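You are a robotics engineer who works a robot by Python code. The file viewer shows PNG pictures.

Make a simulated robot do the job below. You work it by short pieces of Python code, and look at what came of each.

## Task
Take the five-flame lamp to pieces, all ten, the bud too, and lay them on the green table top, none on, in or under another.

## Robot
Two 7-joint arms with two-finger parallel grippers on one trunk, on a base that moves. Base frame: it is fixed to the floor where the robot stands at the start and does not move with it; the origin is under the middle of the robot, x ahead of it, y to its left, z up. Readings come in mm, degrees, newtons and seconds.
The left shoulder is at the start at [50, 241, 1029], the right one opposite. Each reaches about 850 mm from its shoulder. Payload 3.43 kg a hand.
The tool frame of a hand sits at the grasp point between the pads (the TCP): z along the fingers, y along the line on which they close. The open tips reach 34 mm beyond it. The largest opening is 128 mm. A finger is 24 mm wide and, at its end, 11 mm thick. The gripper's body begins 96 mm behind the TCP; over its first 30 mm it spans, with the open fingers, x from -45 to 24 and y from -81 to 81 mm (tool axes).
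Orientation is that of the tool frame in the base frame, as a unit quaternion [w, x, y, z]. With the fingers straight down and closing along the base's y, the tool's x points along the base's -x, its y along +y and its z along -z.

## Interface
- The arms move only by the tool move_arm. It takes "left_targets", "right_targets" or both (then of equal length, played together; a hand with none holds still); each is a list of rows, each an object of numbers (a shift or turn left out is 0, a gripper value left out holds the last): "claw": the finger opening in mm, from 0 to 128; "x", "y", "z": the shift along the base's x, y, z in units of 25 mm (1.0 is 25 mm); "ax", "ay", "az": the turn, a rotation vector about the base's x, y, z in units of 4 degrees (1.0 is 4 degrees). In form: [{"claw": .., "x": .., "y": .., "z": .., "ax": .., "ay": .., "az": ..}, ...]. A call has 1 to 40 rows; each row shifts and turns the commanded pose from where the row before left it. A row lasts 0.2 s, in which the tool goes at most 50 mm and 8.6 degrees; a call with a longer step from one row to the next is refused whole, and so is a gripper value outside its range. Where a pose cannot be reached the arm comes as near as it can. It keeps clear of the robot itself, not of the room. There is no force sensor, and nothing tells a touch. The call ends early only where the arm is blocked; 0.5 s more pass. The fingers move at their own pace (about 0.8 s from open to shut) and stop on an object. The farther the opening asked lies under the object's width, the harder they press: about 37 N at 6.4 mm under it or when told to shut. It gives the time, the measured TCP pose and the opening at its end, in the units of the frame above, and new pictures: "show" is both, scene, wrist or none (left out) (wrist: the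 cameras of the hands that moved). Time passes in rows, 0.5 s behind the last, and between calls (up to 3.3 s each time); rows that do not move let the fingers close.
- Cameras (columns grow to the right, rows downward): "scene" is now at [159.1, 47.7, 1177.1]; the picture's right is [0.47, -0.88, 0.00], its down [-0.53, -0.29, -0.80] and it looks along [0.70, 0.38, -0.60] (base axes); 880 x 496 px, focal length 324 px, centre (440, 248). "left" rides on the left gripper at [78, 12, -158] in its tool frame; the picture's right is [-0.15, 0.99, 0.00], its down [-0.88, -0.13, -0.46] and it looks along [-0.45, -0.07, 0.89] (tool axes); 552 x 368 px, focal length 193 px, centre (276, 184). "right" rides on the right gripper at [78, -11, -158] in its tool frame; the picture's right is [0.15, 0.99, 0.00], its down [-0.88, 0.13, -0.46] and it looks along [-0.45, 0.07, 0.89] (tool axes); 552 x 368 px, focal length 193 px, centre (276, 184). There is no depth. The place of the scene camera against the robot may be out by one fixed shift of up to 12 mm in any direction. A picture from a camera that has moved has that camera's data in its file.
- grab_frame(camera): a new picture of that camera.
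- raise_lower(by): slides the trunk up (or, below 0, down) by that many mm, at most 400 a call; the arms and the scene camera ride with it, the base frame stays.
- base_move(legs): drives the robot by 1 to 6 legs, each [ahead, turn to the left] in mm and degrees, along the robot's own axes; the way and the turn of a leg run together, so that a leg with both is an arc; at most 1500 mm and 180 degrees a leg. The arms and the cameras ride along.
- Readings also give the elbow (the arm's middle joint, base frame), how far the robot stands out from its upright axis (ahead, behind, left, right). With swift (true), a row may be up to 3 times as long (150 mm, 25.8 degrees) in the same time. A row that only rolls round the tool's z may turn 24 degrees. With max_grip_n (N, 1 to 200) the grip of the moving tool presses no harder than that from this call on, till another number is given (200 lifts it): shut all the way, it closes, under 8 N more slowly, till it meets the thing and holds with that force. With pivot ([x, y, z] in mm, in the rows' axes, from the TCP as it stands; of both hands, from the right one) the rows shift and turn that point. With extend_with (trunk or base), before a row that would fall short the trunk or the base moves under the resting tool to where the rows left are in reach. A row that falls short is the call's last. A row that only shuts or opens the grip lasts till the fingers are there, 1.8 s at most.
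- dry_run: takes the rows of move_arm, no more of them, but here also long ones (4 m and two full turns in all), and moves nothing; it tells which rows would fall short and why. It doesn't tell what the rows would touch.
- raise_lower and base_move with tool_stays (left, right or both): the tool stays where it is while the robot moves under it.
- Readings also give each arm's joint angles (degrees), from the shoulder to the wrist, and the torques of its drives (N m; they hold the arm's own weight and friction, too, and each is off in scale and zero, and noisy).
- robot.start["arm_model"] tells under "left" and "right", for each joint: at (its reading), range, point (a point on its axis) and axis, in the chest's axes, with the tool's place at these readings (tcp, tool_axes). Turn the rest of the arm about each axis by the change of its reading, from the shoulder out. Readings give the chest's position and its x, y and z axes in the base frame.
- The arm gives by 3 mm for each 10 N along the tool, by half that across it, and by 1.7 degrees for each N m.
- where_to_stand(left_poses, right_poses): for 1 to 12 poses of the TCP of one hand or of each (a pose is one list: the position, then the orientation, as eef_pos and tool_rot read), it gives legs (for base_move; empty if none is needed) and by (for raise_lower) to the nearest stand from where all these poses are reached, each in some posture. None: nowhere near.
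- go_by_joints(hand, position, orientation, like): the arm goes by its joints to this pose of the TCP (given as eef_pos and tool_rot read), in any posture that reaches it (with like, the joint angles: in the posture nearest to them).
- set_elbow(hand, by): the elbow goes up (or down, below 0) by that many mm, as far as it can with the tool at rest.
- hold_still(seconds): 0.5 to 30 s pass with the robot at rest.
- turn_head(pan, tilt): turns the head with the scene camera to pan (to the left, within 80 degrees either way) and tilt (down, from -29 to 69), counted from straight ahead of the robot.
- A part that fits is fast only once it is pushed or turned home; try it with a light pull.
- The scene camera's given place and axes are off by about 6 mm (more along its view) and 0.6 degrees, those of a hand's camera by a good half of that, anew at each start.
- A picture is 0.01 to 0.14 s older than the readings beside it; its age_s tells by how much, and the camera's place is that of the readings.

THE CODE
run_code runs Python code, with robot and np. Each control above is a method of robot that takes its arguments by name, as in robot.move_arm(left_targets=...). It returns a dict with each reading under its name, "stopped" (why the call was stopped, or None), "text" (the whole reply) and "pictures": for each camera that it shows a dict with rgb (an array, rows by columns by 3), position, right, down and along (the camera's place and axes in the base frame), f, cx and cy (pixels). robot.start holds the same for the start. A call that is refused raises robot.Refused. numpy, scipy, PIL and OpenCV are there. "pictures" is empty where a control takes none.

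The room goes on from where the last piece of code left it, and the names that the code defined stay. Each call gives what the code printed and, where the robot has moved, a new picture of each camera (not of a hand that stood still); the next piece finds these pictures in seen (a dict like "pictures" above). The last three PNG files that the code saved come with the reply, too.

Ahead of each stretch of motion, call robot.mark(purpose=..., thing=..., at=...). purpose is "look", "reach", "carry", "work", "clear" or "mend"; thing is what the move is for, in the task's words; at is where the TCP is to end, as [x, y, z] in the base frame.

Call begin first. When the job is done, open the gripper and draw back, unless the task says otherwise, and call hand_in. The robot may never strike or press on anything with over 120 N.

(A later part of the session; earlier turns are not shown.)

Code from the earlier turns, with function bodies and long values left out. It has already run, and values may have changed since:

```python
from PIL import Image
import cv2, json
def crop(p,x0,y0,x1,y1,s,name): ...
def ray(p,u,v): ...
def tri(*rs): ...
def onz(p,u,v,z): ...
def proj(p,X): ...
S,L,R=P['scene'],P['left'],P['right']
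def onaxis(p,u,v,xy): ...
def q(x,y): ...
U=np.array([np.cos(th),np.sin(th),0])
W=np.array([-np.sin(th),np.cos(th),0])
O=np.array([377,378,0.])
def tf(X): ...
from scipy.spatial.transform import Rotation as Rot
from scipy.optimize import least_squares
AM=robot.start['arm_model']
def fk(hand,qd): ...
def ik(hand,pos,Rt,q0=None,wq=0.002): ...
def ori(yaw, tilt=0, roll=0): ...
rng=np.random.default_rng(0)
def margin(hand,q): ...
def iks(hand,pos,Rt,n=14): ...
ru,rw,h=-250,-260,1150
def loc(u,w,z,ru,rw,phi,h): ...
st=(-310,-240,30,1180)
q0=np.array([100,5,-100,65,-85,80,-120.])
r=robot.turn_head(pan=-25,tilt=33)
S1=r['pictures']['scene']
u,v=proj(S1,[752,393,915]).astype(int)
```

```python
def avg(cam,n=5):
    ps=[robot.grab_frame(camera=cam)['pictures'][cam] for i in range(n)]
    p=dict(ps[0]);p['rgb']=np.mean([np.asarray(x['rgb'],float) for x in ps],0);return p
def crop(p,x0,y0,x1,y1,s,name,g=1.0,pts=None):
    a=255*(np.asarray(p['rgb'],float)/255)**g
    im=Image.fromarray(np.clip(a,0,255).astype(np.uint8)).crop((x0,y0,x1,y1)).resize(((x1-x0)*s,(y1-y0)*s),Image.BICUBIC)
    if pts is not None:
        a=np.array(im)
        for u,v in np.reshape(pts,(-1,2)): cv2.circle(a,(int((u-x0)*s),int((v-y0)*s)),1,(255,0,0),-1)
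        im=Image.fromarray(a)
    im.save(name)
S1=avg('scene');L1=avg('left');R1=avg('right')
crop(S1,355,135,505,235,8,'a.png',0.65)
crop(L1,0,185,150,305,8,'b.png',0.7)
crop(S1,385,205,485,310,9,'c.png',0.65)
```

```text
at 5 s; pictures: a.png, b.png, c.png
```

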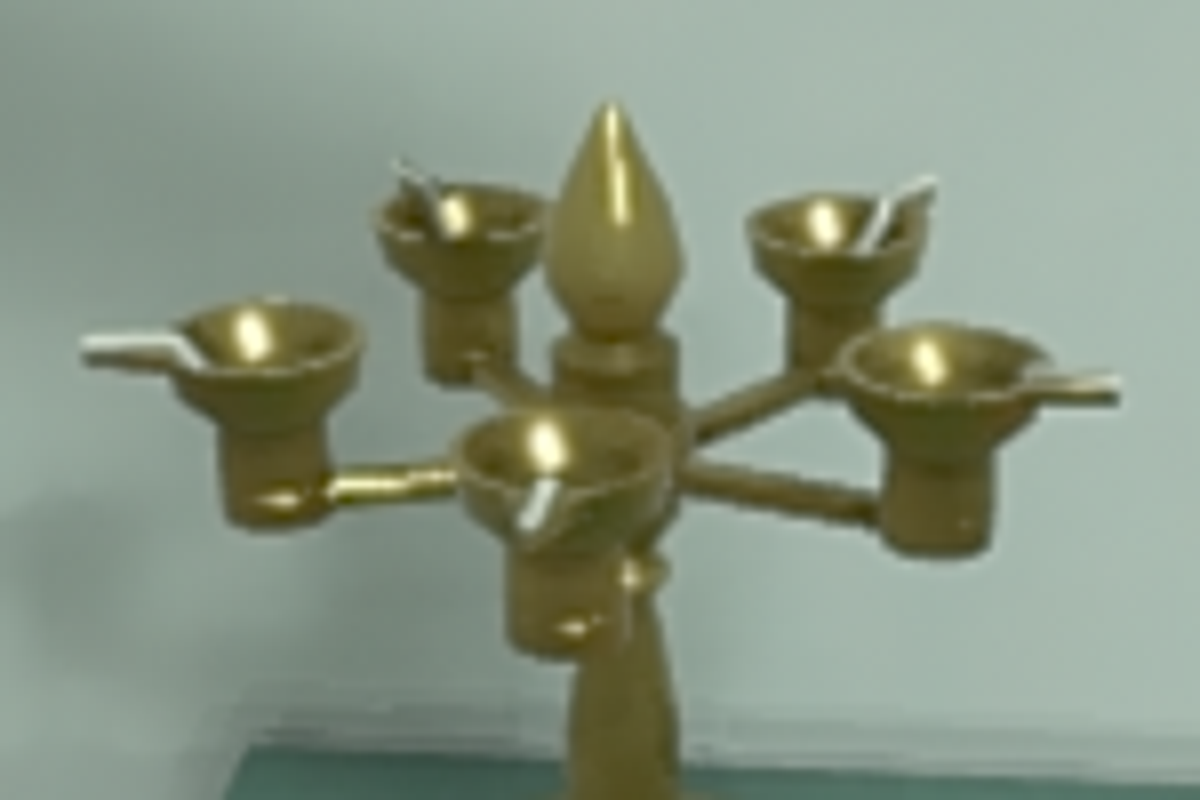

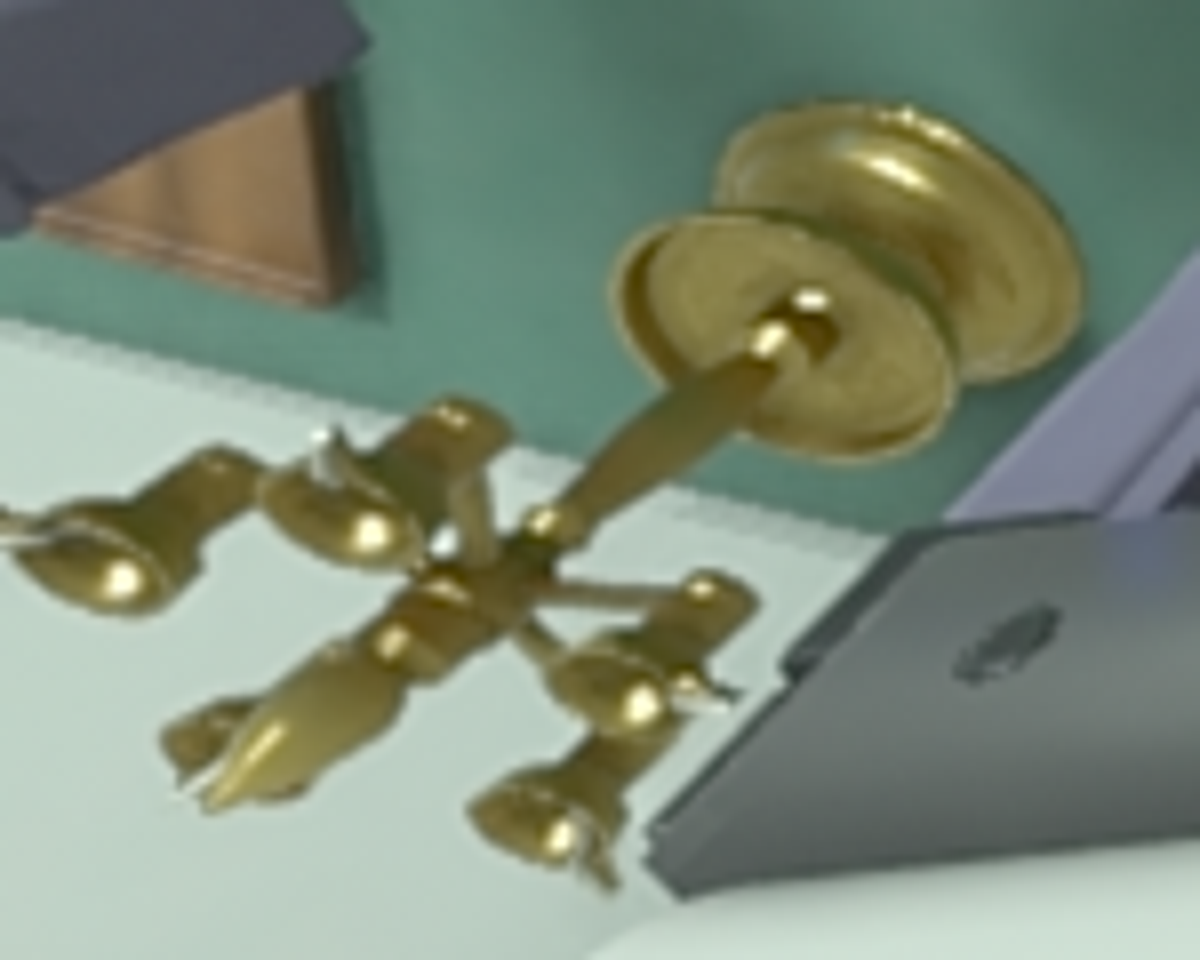

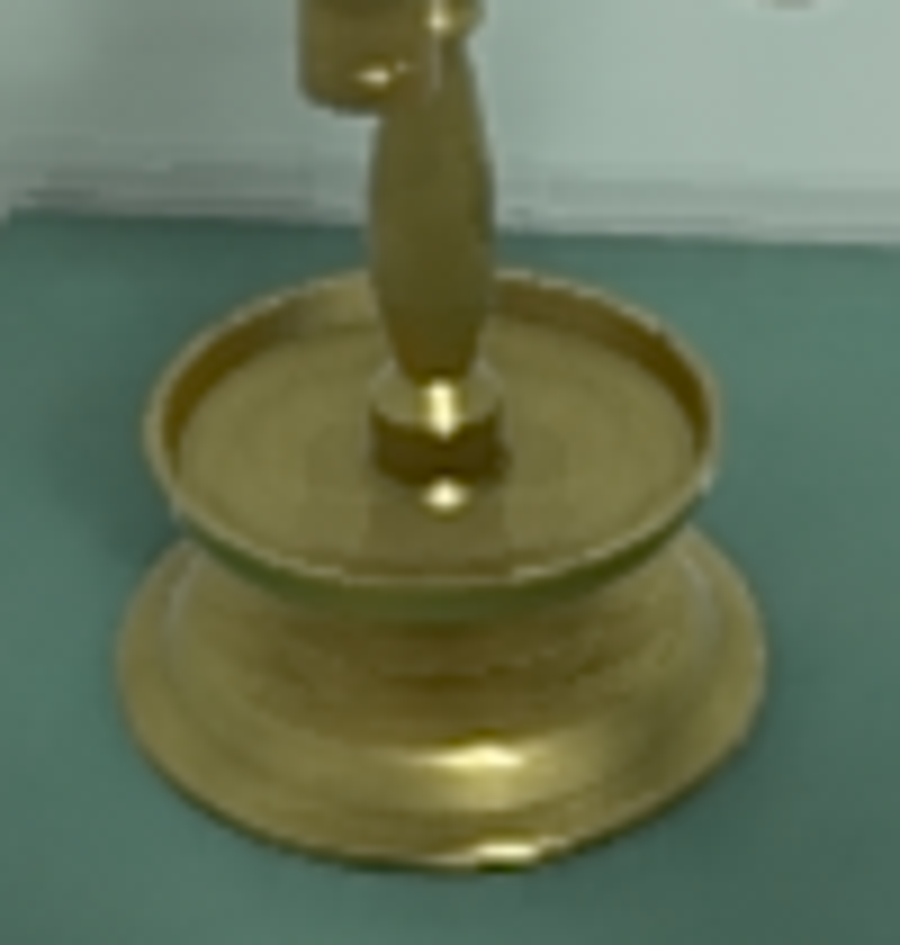

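```python
s1=lambda x,y:ray(S1,355+x/8,135+y/8)
l1=lambda x,y:ray(L1,x/8,185+y/8)
s0=lambda x,y:ray(S,360+x/7,75+y/7)
print('tip',tri(s1(611,99),l1(205,810),s0(465,93)),tri(s1(611,99),l1(205,810)))
print('front',tri(s1(563,452),l1(342,520),s0(433,328)))
print('left',tri(s1(267,338),l1(612,690),s0(228,272)))
print('right',tri(s1(945,364),l1(92,565),s0(693,280)))
print('backleft',tri(s1(462,214),l1(535,825),s0(358,204)))
print('backright',tri(s1(836,224),s0(624,208)))
print('dish',tri(ray(S1,385+432/9,205+420/9),l1(785,338),s0(482,735)))
print('foot',tri(ray(S1,385+441/9,205+655/9),l1(897,238),s0(490,900)))
print('corner',tri(ray(S1,275,467),ray(S,321.4,310),ray(R1,294,128),ray(L1,178,131),ray(L,230+353/6,80+175/6),ray(R,190+1098/5,100+198/5)))
robot.mark(purpose="reach",thing="bud of the lamp",at=[409,337,1302])
r=robot.raise_lower(by=150);print(r['text'])
S2=avg('scene')
u,v=proj(S2,[752,393,915]).astype(int);print(u,v)
crop(S2,u-80,v-80,u+80,v+70,7,'a.png',0.65)
```

```text
tip (array([ 754.2,  396.7, 1043. ]), [1.4, 1.9, 0.5]) (array([ 754.4,  396.7, 1042.7]), [1.6, 1.6])
front (array([ 689.8,  369.4, 1000.3]), [1.7, 1.2, 0.8])
left (array([ 708.4,  448.6, 1000.1]), [2.0, 1.9, 0.3])
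right (array([ 758.8,  326.6, 1001.4]), [1.8, 1.7, 0.4])
backleft (array([ 789.7,  456.7, 1000.5]), [1.8, 1.8, 0.1])
backright (array([843.2, 391.2, 995.4]), [0.1, 0.1])
dish (array([752.7, 395.4, 850.9]), [3.0, 3.3, 0.5])
foot (array([750.8, 392.6, 791.5]), [3.5, 3.4, 0.5])
corner (array([375.6, 383.1, 775.8]), [10.2, 8.8, 1.7, 13.6, 3.0, 3.9])
time: 7.5
left_eef_pos: [142.2, 550.2, 1305.7]
left_tool_rot: [0.001, -0.461, 0.888, 0.0]
left_grip_width: 127.9
left_joint angles: [-15.9, 140.9, 40.9, 74.6, 136.4, -112.3, 20.5]
left_joint torques: [8.09, 6.34, 3.97, -4.45, 0.07, -0.1, -0.07]
left_elbow: [-76.5, 383.8, 1415.0]
right_eef_pos: [407.4, 337.4, 1299.2]
right_tool_rot: [0.0, -0.46, 0.888, 0.0]
right_grip_width: 128.0
right_joint angles: [134.5, 3.8, -83.9, 62.9, -51.1, 115.2, -109.3]
right_joint torques: [12.71, 2.93, 3.48, -2.71, -0.05, 0.15, -0.06]
right_elbow: [549.4, 111.9, 1397.1]
trunk travel left (down, up): [-350.0, 51.0]
robot x, y, heading: [194.9, 26.2, 54.5]
stands out: [438.0, 280.0, 498.0, 306.0]
chest position: [197.0, 29.7, 1177.0]
chest axes: [[0.5779, 0.8161, -0.0002], [-0.8161, 0.5779, -0.0001], [0.0001, 0.0002, 1.0]]
head pan, tilt: [-25.1, 33.0]
434 289
at 8 s; pictures: scene, right, left, a.png
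```

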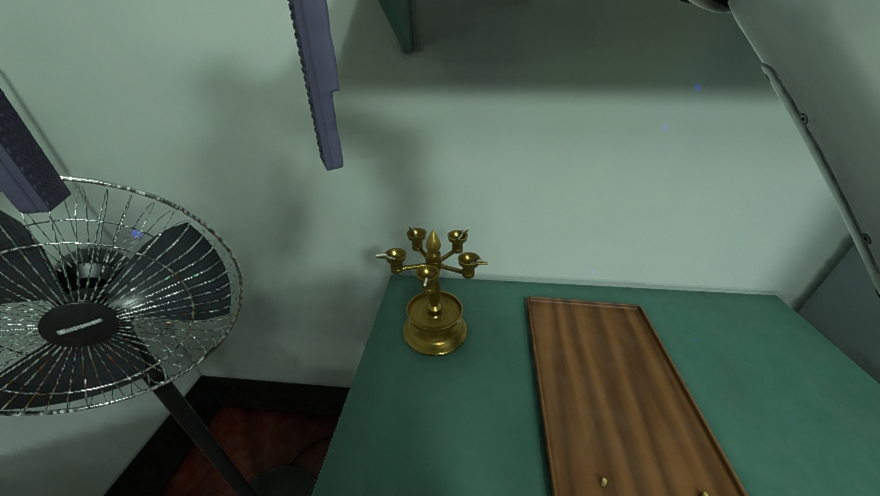

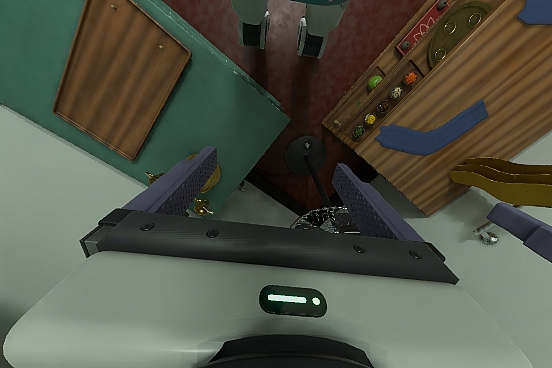

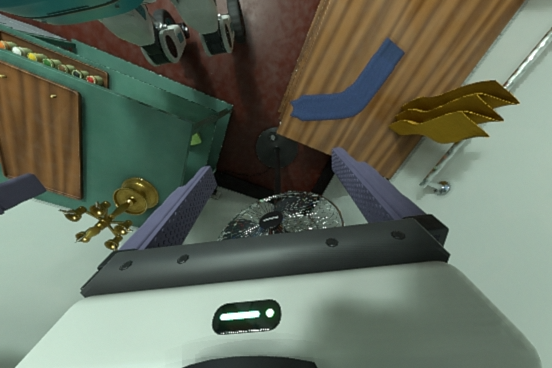

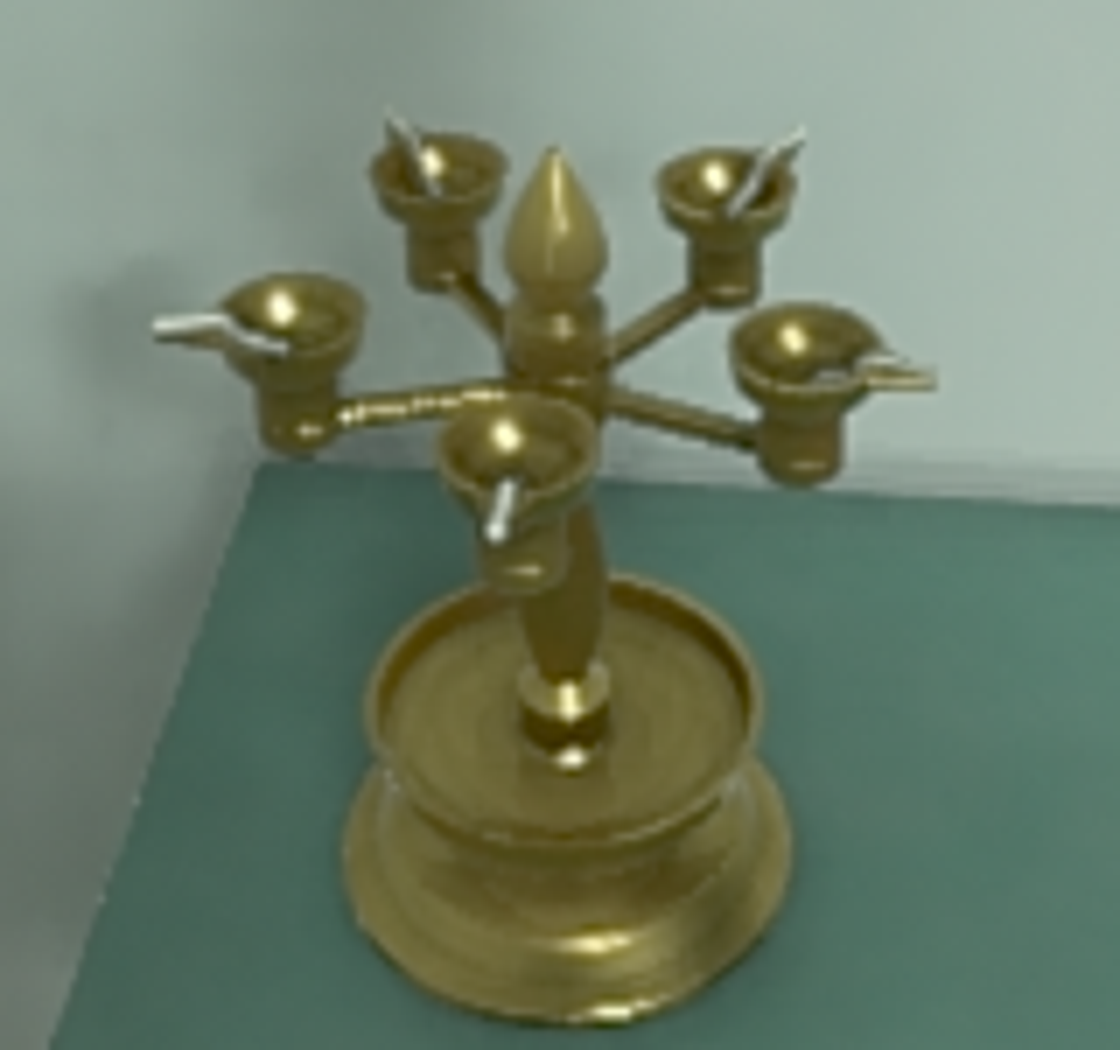

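```python
robot.mark(purpose="look",thing="headroom over the lamp",at=[407,337,1299])
r=robot.turn_head(pan=-25,tilt=5)
S3=r['pictures']['scene']
Image.fromarray(np.asarray(S3['rgb']).astype(np.uint8)).save('a.png')
print({k:v for k,v in S3.items() if k!='rgb'})
```

```text
{'position': array([ 332.3,  141.1, 1387.6]), 'right': array([ 0.5, -0.9,  0. ]), 'down': array([-0.1, -0. , -1. ]), 'along': array([ 0.9,  0.5, -0.1]), 'f': 324.0, 'cx': 440.0, 'cy': 248.0, 'age_s': 0.1}
at 9 s; pictures: scene, a.png
```

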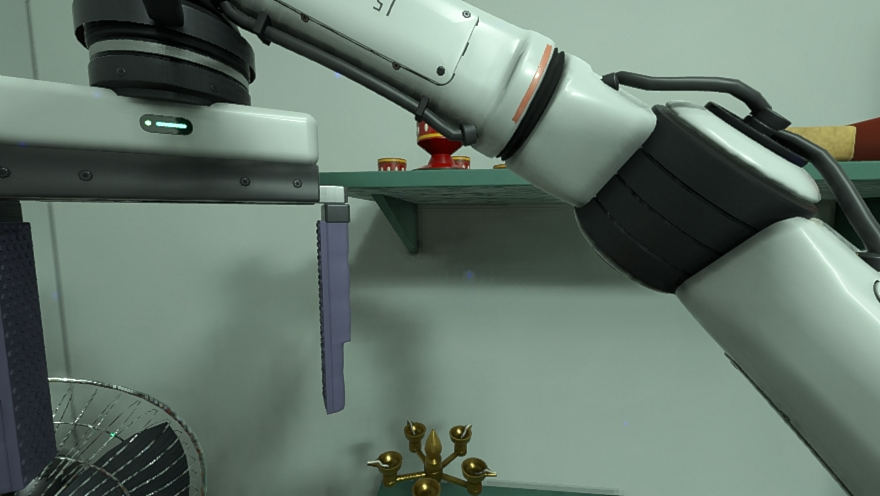

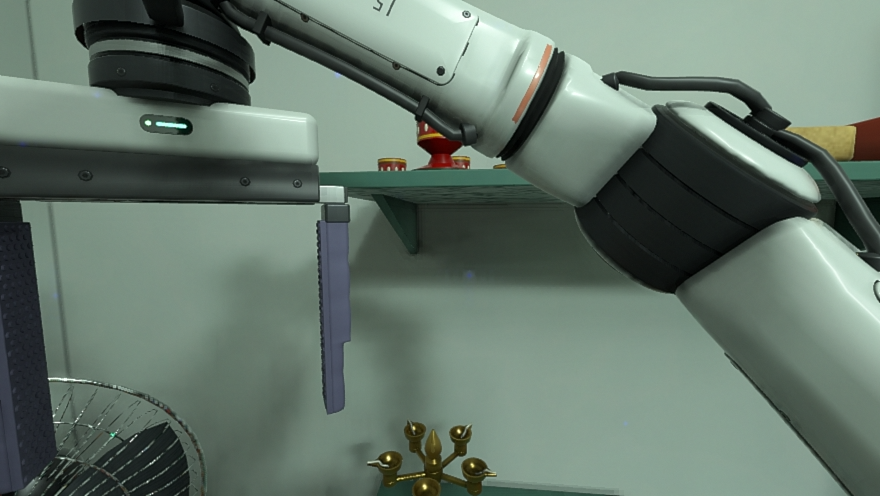

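```python
def onu(p,uu,vv,u0):
    o,d=ray(p,uu,vv);t=(u0-(o-O)@U)/(d@U);return o+t*d
crop(S3,310,140,610,280,4,'a.png',0.7)
print('bracket tip',tf(tri(ray(S3,413,253),ray(S2,409,52))[0]))
for uw in (520,535):
    b=onu(S3,413,253,uw);print('tip',tf(b),tf(onu(S2,409,52,uw)))
    e=onu(S3,470,204,uw);print('under/back',tf(e))
    print('front low',tf(onz(S3,450,185,e[2])),'bracket front',tf(onz(S3,372,194,e[2])))
for uv in [(391,277),(500,282),(775,294)]: print('table back',tf(onz(S2,*uv,790)))
```

```text
bracket tip [ 613.7  -68.3 1309.9]
tip [ 520.   -83.9 1319.6] [ 520.   -84.6 1312.9]
under/back [ 520.  -200.5 1419.7]
front low [ 161.9 -179.9 1419.7] bracket front [ 257.   -78.  1419.7]
tip [ 535.   -81.3 1318. ] [ 535.   -82.1 1312.4]
under/back [ 535.  -200.6 1420.4]
front low [ 168.7 -179.5 1420.4] bracket front [ 266.   -75.3 1420.4]
table back [535.2  -5.3 790. ]
table back [ 538.8 -298.3  790. ]
table back [ 549.9 -988.6  790. ]
at 9 s; pictures: a.png
```

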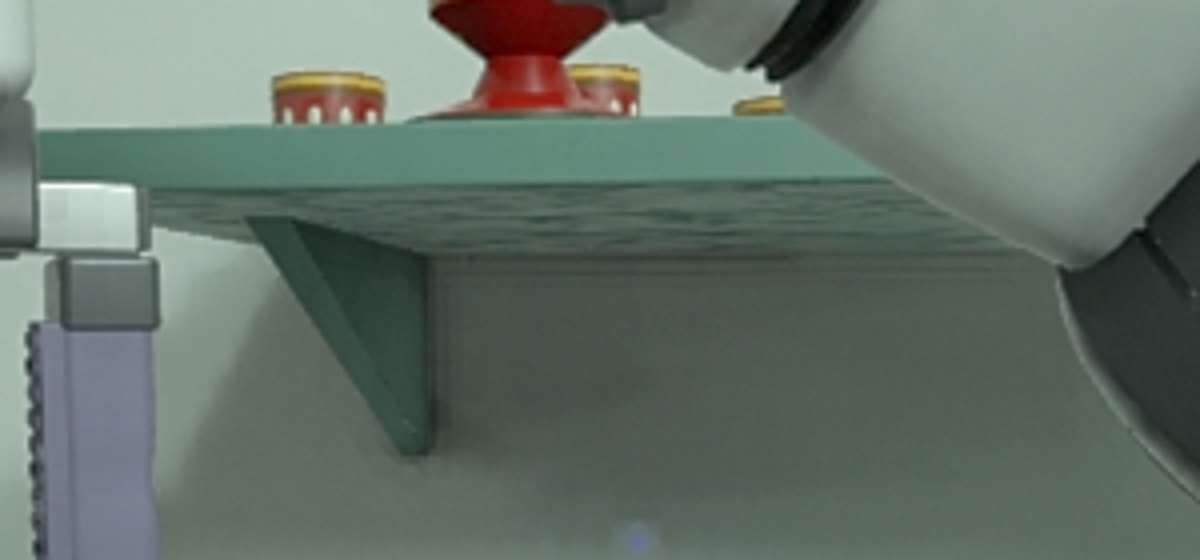

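```python
from scipy.interpolate import PchipInterpolator
def T(u,w,z): return O+U*u+W*w+np.array([0,0,z])
def q2R(q): return Rot.from_quat([q[1],q[2],q[3],q[0]]).as_matrix()
def R2q(M): q=Rot.from_matrix(M).as_quat();return [q[3],q[0],q[1],q[2]]
cur=dict(p=np.array(r['right_eef_pos']),R=q2R(r['right_tool_rot']),g=128.)
def mkrows(wps,v=40.,vr=7.5,ease=True):
    """wps: list of (pos,R,claw); smooth path through them with eased ends"""
    ps=[cur['p']]+[np.array(w[0],float) for w in wps];Rs=[cur['R']]+[w[1] for w in wps];gs=[cur['g']]+[w[2] for w in wps]
    rv=[np.zeros(3)]+[Rot.from_matrix(M@Rs[0].T).as_rotvec() for M in Rs[1:]]
    s=[0]
    for i in range(1,len(ps)):
        vi=wps[i-1][3] if len(wps[i-1])>3 else v
        s.append(s[-1]+max(np.linalg.norm(ps[i]-ps[i-1])/vi,np.degrees(Rot.from_matrix(Rs[i]@Rs[i-1].T).magnitude())/vr,0.3))
    s=np.array(s);f=PchipInterpolator(s,np.c_[np.array(ps),np.array(rv),gs])
    n=int(np.ceil(s[-1]))+(1 if ease else 0)
    while True:
        wts=np.ones(n)
        if ease and n>2: wts[0]=wts[-1]=0.5
        t=np.r_[0,np.cumsum(wts)]/wts.sum()*s[-1];Y=f(np.minimum(t,s[-1]))
        rows=[];ok=True
        for a,b in zip(Y[:-1],Y[1:]):
            d=b[:3]-a[:3];dr=np.degrees((Rot.from_rotvec(b[3:6])*Rot.from_rotvec(a[3:6]).inv()).as_rotvec())
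            if np.linalg.norm(d)>49 or np.linalg.norm(dr)>8.4: ok=False
            rows.append(dict(x=d[0]/25,y=d[1]/25,z=d[2]/25,ax=dr[0]/4,ay=dr[1]/4,az=dr[2]/4,claw=float(np.clip(b[6],0,128))))
        if ok: break
        n+=1
    return [{k:float(x) for k,x in r_.items()} for r_ in rows],(ps[-1],Rs[-1],gs[-1])
def rep(r):
    p=np.array(r['right_eef_pos']);M=q2R(r['right_tool_rot'])
    print('t',r['time'],'stopped',r['stopped'],'tcp',p,'tf',tf(p),'err',p-cur['p'],np.degrees(Rot.from_matrix(M@cur['R'].T).as_rotvec()),'grip',r['right_grip_width'])
    print('   q',r['right_joint angles'],'tq',r['right_joint torques'],'elbow tf',tf(r['right_elbow']),'chest',r['chest position'])
def go(wps,v=40.,vr=7.5,ease=True,**kw):
    global last
    rows,end=mkrows(wps,v,vr,ease)
    last=robot.move_arm(right_targets=rows,**kw)
    cur['p'],cur['R'],cur['g']=end
    rep(last)
    if last['stopped']: print(last['text'])
    return last
def dry(wps,v=40.,vr=7.5):
    rows,end=mkrows(wps,v,vr);x=robot.dry_run(right_targets=rows);print(len(rows),x['text']);return x
print(cur)
Y0=24.7
wA=[(T(50,-115,1140),ori(35),80),(T(110,-138,1088),ori(Y0),60)]
x=dry(wA+[(T(290,-141,1085),ori(Y0),52),(T(351,-141,1020),ori(Y0),52)]);print(x.keys())
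```

```text
{'p': array([ 407.6,  336.8, 1302.3]), 'R': array([[-0.6, -0.8,  0. ],
       [-0.8,  0.6,  0. ],
       [-0. ,  0. , -1. ]]), 'g': 128.0}
15 every row is in reach
dict_keys(['stopped', 'text', 'every row is in reach', 'pictures'])
at 9 s; pictures: scene
```

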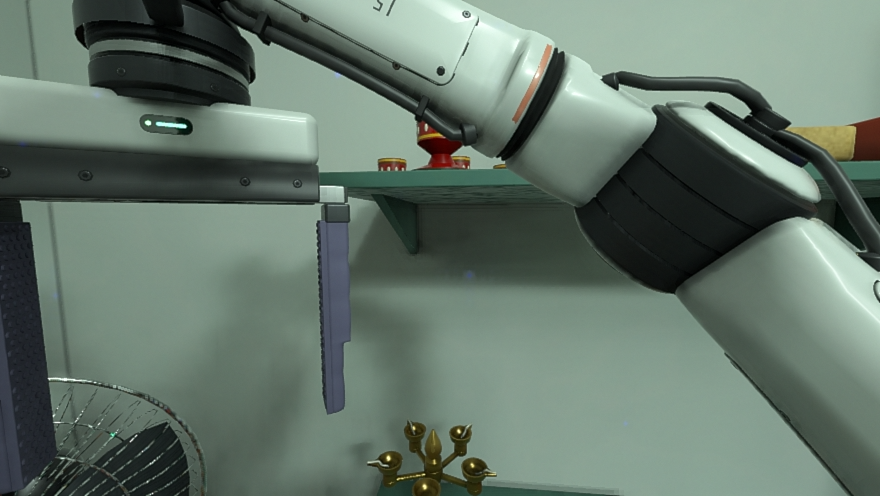

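```python
robot.mark(purpose="reach",thing="bud of the lamp",at=T(351,-141,1020).tolist())
go([(T(55,-115,1150),ori(35),85),(T(115,-138,1085),ori(Y0),56)])
```

```text
t 10.9 stopped None tcp [ 542.2  302.5 1083.6] tf [ 118.5 -137.6 1083.6] err [ 3.1  1.8 -1.4] [-0.1  0.3  0.1] grip 56.1
   q [126.4, 31.5, -109.9, 102.3, -59.6, 84.7, -86.2] tq [13.28, -0.41, 4.82, -2.43, -0.09, 0.01, 0.15] elbow tf [ 120.3 -440.3 1337.6] chest [196.3, 30.9, 1180.2]
at 11 s; pictures: scene, right
```

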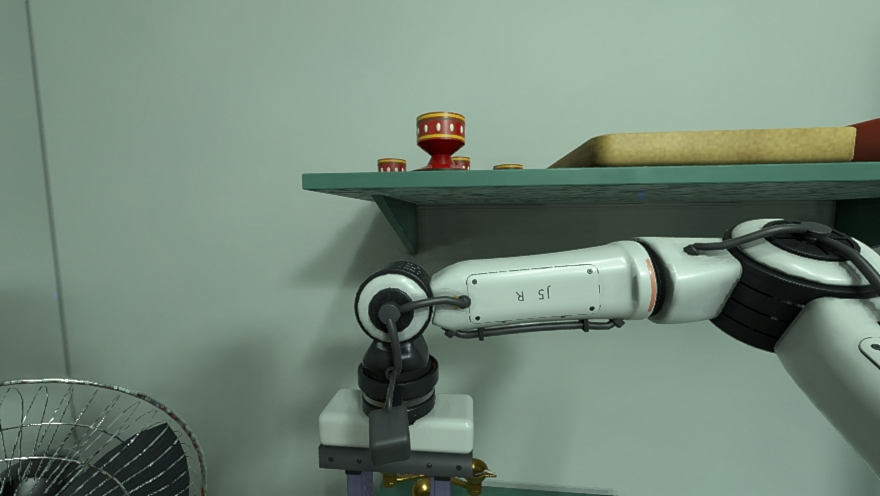

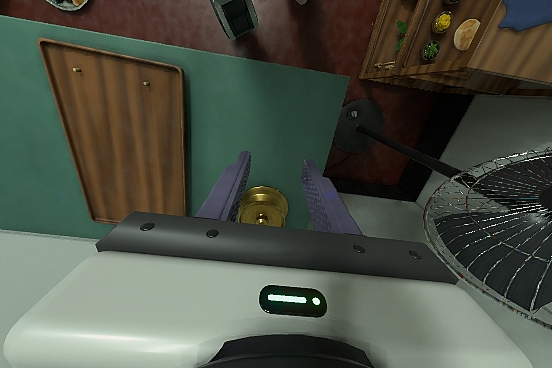

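```python
R2=avg('right',4)
crop(R2,20,20,380,250,3,'a.png',0.7)
go([(T(295,-141,1080),ori(Y0),52)])
r=robot.turn_head(pan=-22,tilt=48)
R3=avg('right',4);S4=avg('scene',3)
crop(R3,190,110,360,240,7,'b.png',0.7)
```

```text
t 12.5 stopped None tcp [ 706.7  372.3 1079.3] tf [ 297.2 -142.9 1079.3] err [ 2.8 -0.9 -0.7] [0.  0.4 0.1] grip 52.6
   q [115.9, 26.1, -112.5, 62.0, -64.6, 92.1, -118.3] tq [16.97, 0.16, 3.99, -2.36, -0.1, -0.11, 0.03] elbow tf [ 143.4 -398.  1292.8] chest [196.9, 29.9, 1177.4]
at 14 s; pictures: scene, right, a.png, b.png
```

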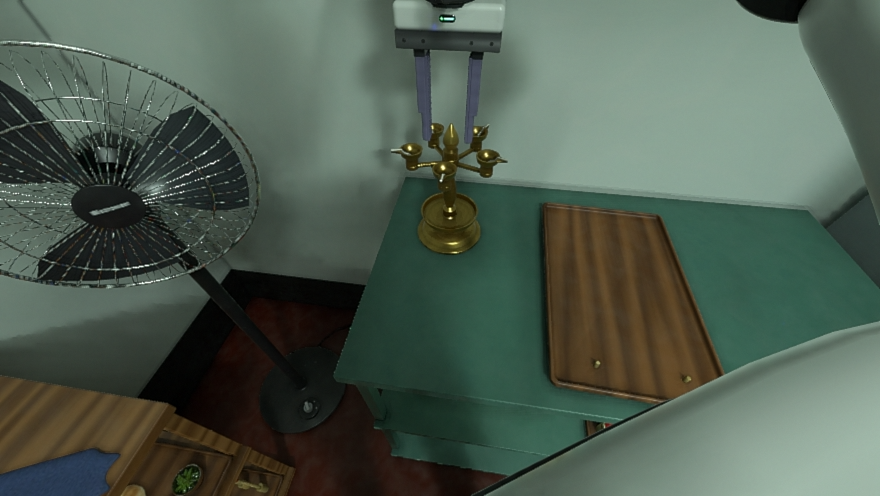

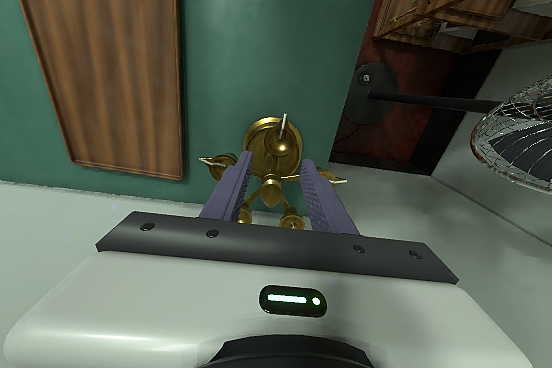

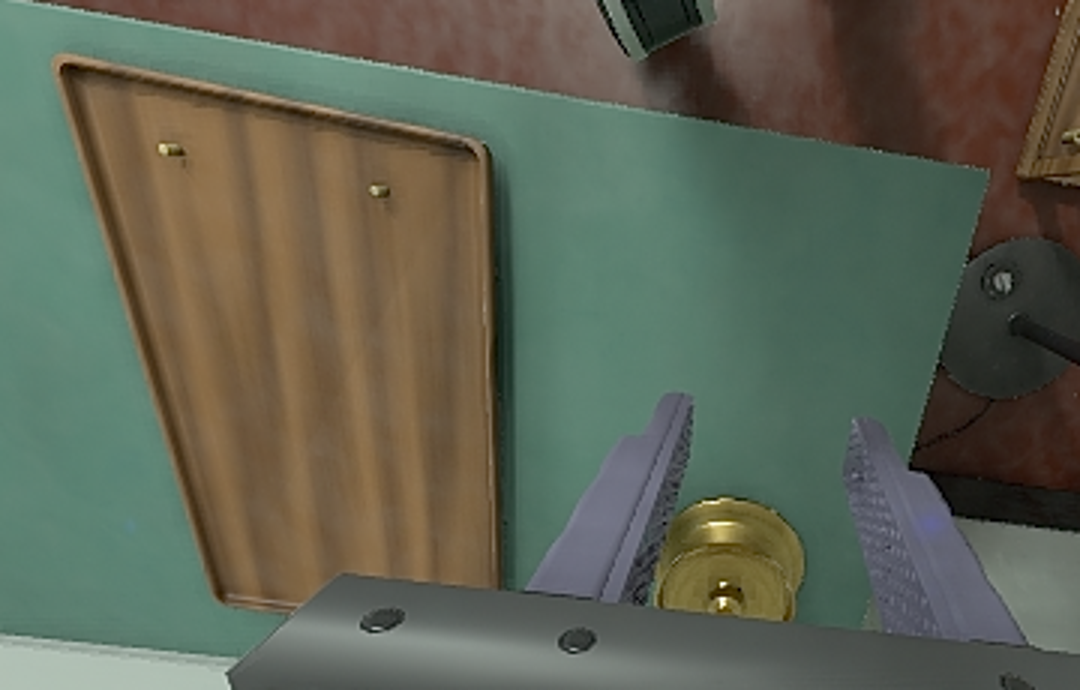

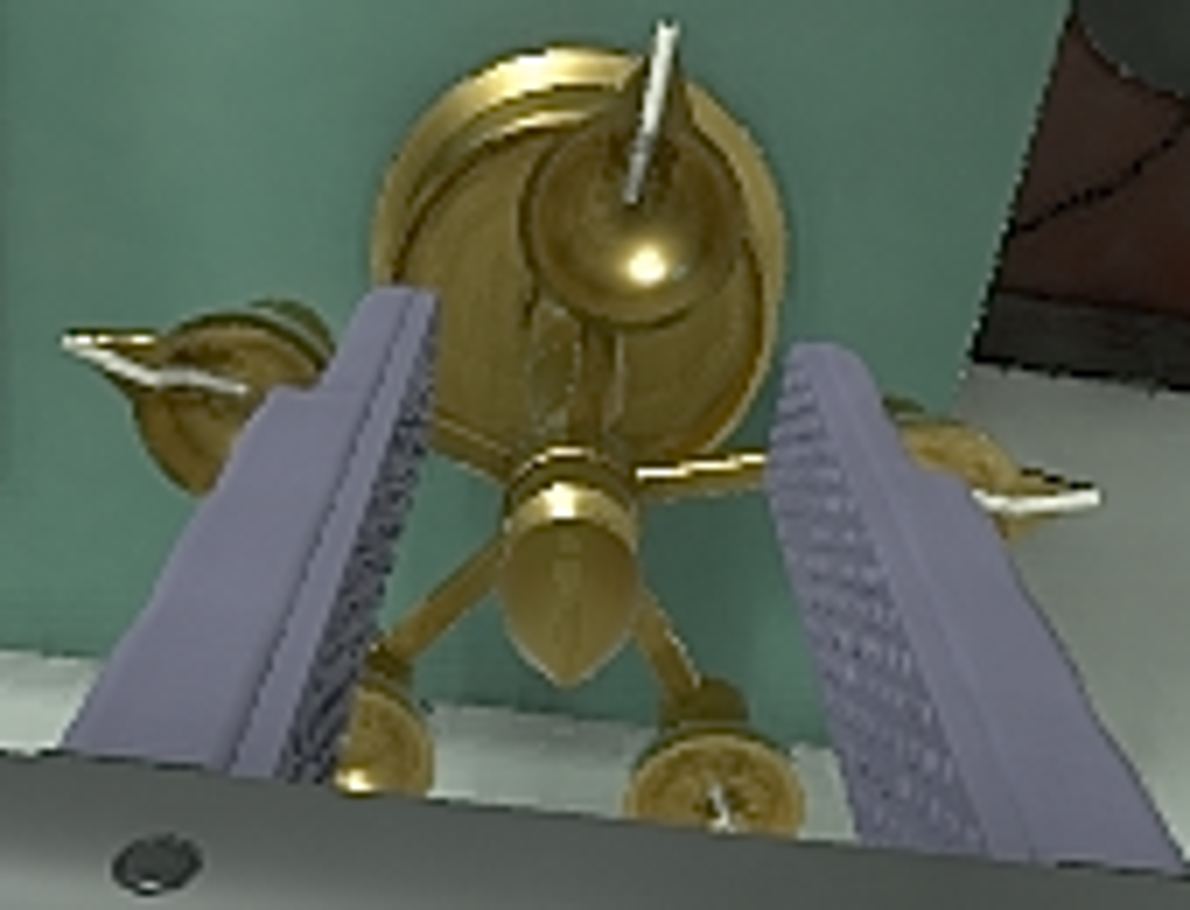

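```python
r3=robot.grab_frame(camera='right');print(r3.keys())
print(r['right_eef_pos'],r['right_tool_rot'],R3['position'],r['right_grip_width'])
crop(S4,380,105,520,260,7,'a.png',0.65)
crop(S4,320,340,720,440,3,'b.png',0.6)
crop(R3,50,120,230,220,6,'c.png',0.7)
Pt,Rt=np.array(r['right_eef_pos']),q2R(r['right_tool_rot'])
for x in (12,-12):
  for y in(-26.3,26.3):
    X=Pt+Rt@np.array([x,y,34]);print(x,y,(proj(R3,X)-[190,110])*7,(proj(S4,X)-[380,105])*7)
```

```text
dict_keys(['stopped', 'text', 'taken', 'pictures'])
[706.7, 372.1, 1079.1] [-0.001, -0.214, 0.977, 0.001] [ 640.7  331.  1237.6] 52.6
12 -26.3 [424.8 299.7] [595.9 289.1]
12 26.3 [773.5 348.4] [356.1 270.7]
-12 -26.3 [411.7 446.4] [605.3 232.4]
-12 26.3 [742.9 490.3] [372.8 215.2]
at 14 s; pictures: a.png, b.png, c.png
```

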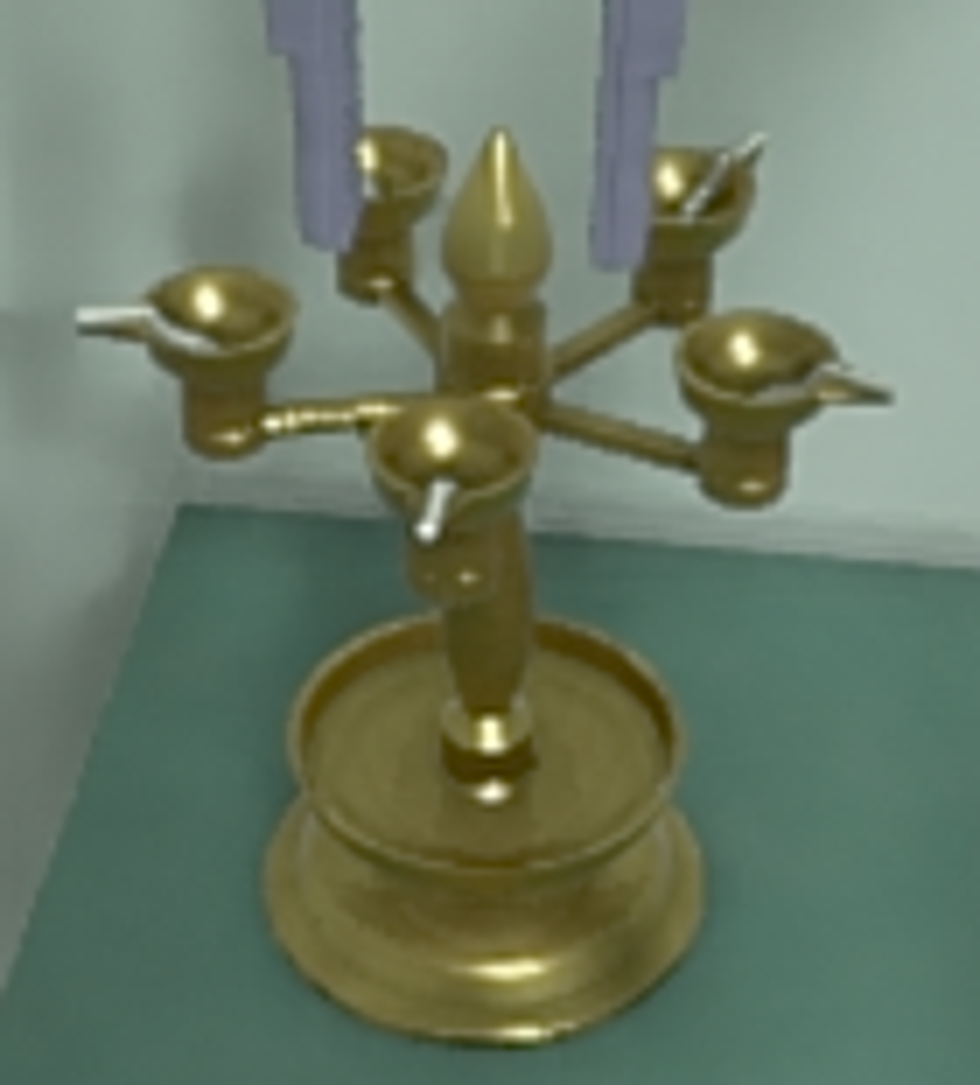

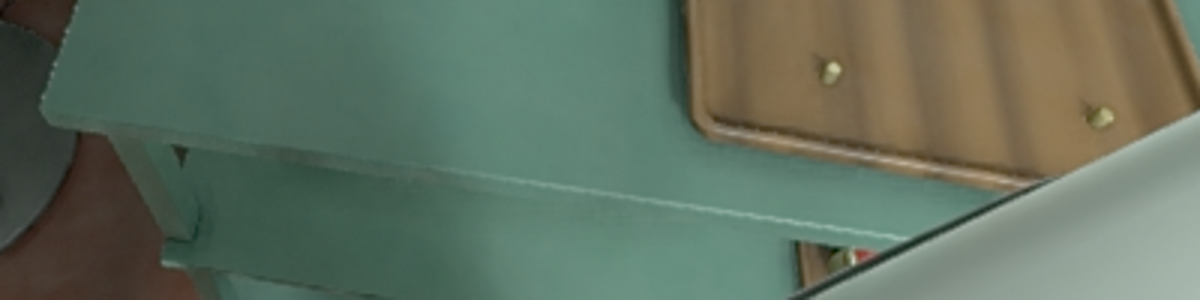

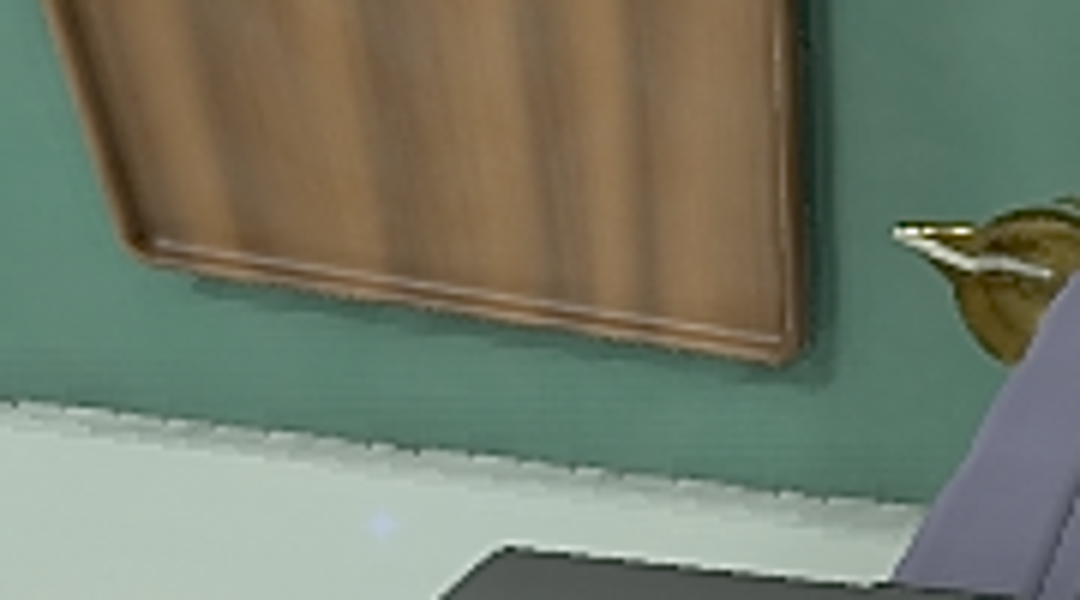

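```python
cams=dict(S=(S,'s'),S1=(S1,'s'),S2=(S2,'s'),S4=(S4,'s'),L=(L,'l'),L1=(L1,'l'),R=(R,'r'),R1=(R1,'r'),R2=(R2,'r'),R3=(R3,'r'))
def corr(p,x):
    M=np.array([p['right'],p['down'],p['along']]).T
    M2=M@Rot.from_rotvec(np.radians(x[3:6])).as_matrix()
    d=dict(p);d['position']=np.array(p['position'])+M@x[:3];d['right'],d['down'],d['along']=M2.T;return d
cS=lambda x,y:('S',360+x/7,75+y/7);cS1=lambda x,y:('S1',355+x/8,135+y/8);cS2=lambda x,y:('S2',354+x/7,209+y/7)
cS4=lambda x,y:('S4',380+x/7,105+y/7);cL1=lambda x,y:('L1',x/8,185+y/8);cR3=lambda x,y:('R3',190+x/7,110+y/7)
obs=dict(
 corner=[('S',321.4,310),('S1',275,467),('S4',333.7,376),('L',288.8,109.2),('R',409.6,139.6),('R2',350,77),('R1',294,128)],
 peg1=[('R2',144,83.3),('S4',597.7,363.3),('S1',639,425)],
 peg2=[('R2',74.3,69.7),('S4',688,378.7),('S1',763,440)],
 trayBL=[('R3',50+795/6,120+360/6),('S4',542.5,203),('S1',535.5,247),('S2',525.5,297),('L1',328/8,185+303/8)],
 tip=[cS(465,93),cS1(611,99),cS4(499,126),cL1(205,810),cR3(568,686),cS2(553,146)],
 wf=[cR3(668,24),cS4(427,533),cS1(533,520),cS2(497,530)],
 wr=[cR3(62,343),cS1(1120,382),cS2(937,372),cS4(892,390)],
 wl=[cR3(1100,497),cS4(78,318),cS1(80,345),cS2(153,325)],
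 c0=[cR3(634,213),cS4(452,450),cS1(563,452),cS2(518,447),cL1(342,520)],
 c1=[cS4(757,357),cS1(945,364),cS2(807,350),cL1(92,565)],
 c2=[cS1(836,224),cS2(727,185),cS4(692,183)],
 c3=[cR3(714,803),cS1(462,214),cS2(440,168),cL1(535,825)],
 c4=[cS4(220,310),cS1(267,338),cS2(293,314),cL1(612,690)],
 fa=[cR3(437,292),cS4(592,268)],fb=[cR3(792,345),cS4(352,250)])
free=['corner','peg1','peg2','trayBL','wf','wr','wl']
def pts_of(x):
    d={n:x[26+3*i:29+3*i] for i,n in enumerate(free)}
    ax,ay,zt_,zr,rc,a0,xf,zf=x[18:26]
    d['tip']=np.array([ax,ay,zt_])
    for k in range(5):
        a=np.radians(a0+72*k);d['c%d'%k]=np.array([ax+rc*np.cos(a),ay+rc*np.sin(a),zr])
    d['fa']=Pt+Rt@np.array([xf,-26.3,zf]);d['fb']=Pt+Rt@np.array([xf,26.3,zf])
    return d
def res(x,show=False):
    off=dict(s=x[0:6],l=x[6:12],r=x[12:18]);cc={n:corr(p,off[k]) for n,(p,k) in cams.items()};d=pts_of(x);o=[]
    for n,ls in obs.items():
        for c,u,v in ls:
            e=proj(cc[c],d[n])-[u,v];o+=list(e/0.5)
            if show and np.abs(e).max()>0.8: print(n,c,e)
    o+=list(x[0:3]/7)+list(x[3:6]/0.6)+list(x[6:9]/3)+list(x[9:12]/.35)+list(x[12:15]/3)+list(x[15:18]/.35)+[(x[24]-12)/1.5,(x[25]-34)/1]
    return np.array(o)
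x0=np.r_[np.zeros(18),753,396,1043,1000,70,203,12,34,np.concatenate([tri(*[ray(cams[c][0],u,v) for c,u,v in obs[n]])[0] for n in free])]
sol=least_squares(res,x0,loss='soft_l1');X=sol.x;res(X,True)
np.set_printoptions(precision=2,suppress=True)
print(X[:6],X[6:12],X[12:18]);print(X[18:26]);D=pts_of(X)
for n in D: print(n,D[n],tf(D[n]))
sd=np.sqrt(np.diag(np.linalg.inv(sol.jac.T@sol.jac)));print(sd[:29])
```

```text
c0 R3 [-0.2  1.4]
c2 S4 [-1.8  0.8]
fb R3 [-0.5 -0.9]
[ 0.63  2.73 -5.69 -0.39 -0.06  0.28] [ 1.15 -0.83 -1.23 -0.29  0.3   0.04] [-3.03  1.43  0.87 -0.16  0.13  0.4 ]
[ 759.69  398.42 1038.23  994.98   71.43  203.05   10.92   34.35]
corner [377.48 383.94 776.19] [  2.92   5.2  776.19]
peg1 [618.96  31.28 794.73] [  74.94 -416.11  794.73]
peg2 [672.16 -95.2  791.14] [  70.42 -553.24  791.14]
trayBL [951.1  248.58 791.59] [ 467.5  -357.47  791.59]
wf [661.78 356.64 997.31] [ 249.8  -138.41  997.31]
wr [770.33 292.55 996.38] [ 321.64 -241.99  996.38]
wl [689.52 479.56 996.48] [326.37 -38.33 996.48]
tip [ 759.69  398.42 1038.23] [ 356.21 -141.36 1038.23]
c0 [693.96 370.45 994.98] [ 284.81 -139.3   994.98]
c1 [765.98 327.27 994.98] [ 332.19 -208.63  994.98]
c2 [829.3  382.41 994.98] [ 412.76 -184.99  994.98]
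c3 [796.43 459.68 994.98] [ 415.18 -101.06  994.98]
c4 [712.78 452.29 994.98] [336.1  -72.82 994.98]
fa [ 707.7   343.7  1044.71] [ 286.11 -169.35 1044.71]
fb [ 685.71  391.48 1044.83] [ 286.1  -116.75 1044.83]
[1.48 1.9  1.11 0.16 0.15 0.1  2.31 2.46 2.01 0.25 0.21 0.13 0.75 1.67
 1.28 0.21 0.15 0.15 1.43 0.86 1.24 1.23 0.37 0.25 1.33 0.97 1.23 1.21
 2.19]
at 14 s; pictures: none, as the robot has not moved
```

```python
OFF=dict(s=X[0:6].copy(),l=X[6:12].copy(),r=X[12:18].copy())
CC={n:corr(p,OFF[k]) for n,(p,k) in cams.items()}
AX=X[18:20].copy()
def circ(c,rad,n=60):
    a=np.linspace(0,2*np.pi,n,endpoint=False);return np.array(c)+rad*np.c_[np.cos(a),np.sin(a),0*a]
def fitcirc(lst,x0):
    def f(x):
        o=[]
        for c,u,v in lst:
            p=CC[c] if isinstance(c,str) else c
            Q=onz(p,u,v,x[2]);dist=np.linalg.norm(Q-p['position'])
            o.append((np.linalg.norm(Q[:2]-x[:2])-x[3])/(dist/p['f']))
        return o
    s=least_squares(f,x0);return s.x,np.array(s.fun)
cR2=lambda x,y:('R2',20+x/3,20+y/3);c1b=lambda x,y:('S1',385+x/9,205+y/9)
foot=[cR3(372,250),cR3(410,140),cR3(480,68),cR3(570,44),cR3(760,160),cR3(787,240),cS4(264,880),cS4(706,885),cS4(490,1043),cS4(335,995),cS4(645,990),c1b(118,660),c1b(765,655),c1b(440,870),cR2(725,497),cR2(805,565),cL1(1085,290),cL1(860,100),cL1(1010,165)]
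print('foot',fitcirc(foot,[760,398,780,70]))
dish=[cS4(288,735),cS4(685,740),cS4(490,866),cS4(400,620),cS4(570,622),c1b(145,430),c1b(722,425),c1b(435,585),c1b(350,272),cL1(612,285),cL1(860,460),cL1(958,380),cL1(720,210),cR3(392,280),cR3(470,155),cR3(540,125),cR3(778,320)]
print('dish',fitcirc(dish,[760,398,845,60]))
for n,(x,y) in dict(tip=(611,99),wide=(614,262),neck=(615,335)).items():
    Q,dep=onaxis(CC['S1'],355+x/8,135+y/8,AX);print(n,Q,dep/324/8)
pts=np.vstack([circ([*AX,z],14,24) for z in (990,974,950)]+[circ(D['c%d'%k],20,30) for k in range(5)]+[circ(D['c%d'%k]-[0,0,z],11,20) for k in range(5) for z in (27,35)])
crop(CC['S1'],355,135,505,235,8,'a.png',0.65,proj(CC['S1'],pts))
crop(CC['S4'],385,115,515,200,9,'b.png',0.65,proj(CC['S4'],pts))
crop(CC['R3'],190,110,360,240,7,'c.png',0.65,proj(CC['R3'],pts))
```

```text
foot (array([760.84, 399.01, 779.33,  72.01]), array([-0.2 , -0.77,  0.3 ,  0.42, -0.38,  0.28, -0.14,  0.51, -0.09,
       -0.88, -0.52, -0.11,  0.05,  0.34,  0.57,  0.45,  0.23,  0.27,
        0.08]))
dish (array([761.08, 400.12, 841.96,  60.5 ]), array([-0.21,  0.69, -1.04, -0.21, -0.07,  0.05,  0.33,  0.1 , -0.02,
        0.16, -0.1 ,  0.55,  0.83, -1.02,  0.02,  0.37,  0.23]))
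tip [ 759.59  398.58 1038.12] 0.1957446461298875
wide [ 759.58  398.6  1005.27] 0.20271413368449478
neck [759.54 398.67 989.79] 0.2059981485651995
at 14 s; pictures: a.png, b.png, c.png
```

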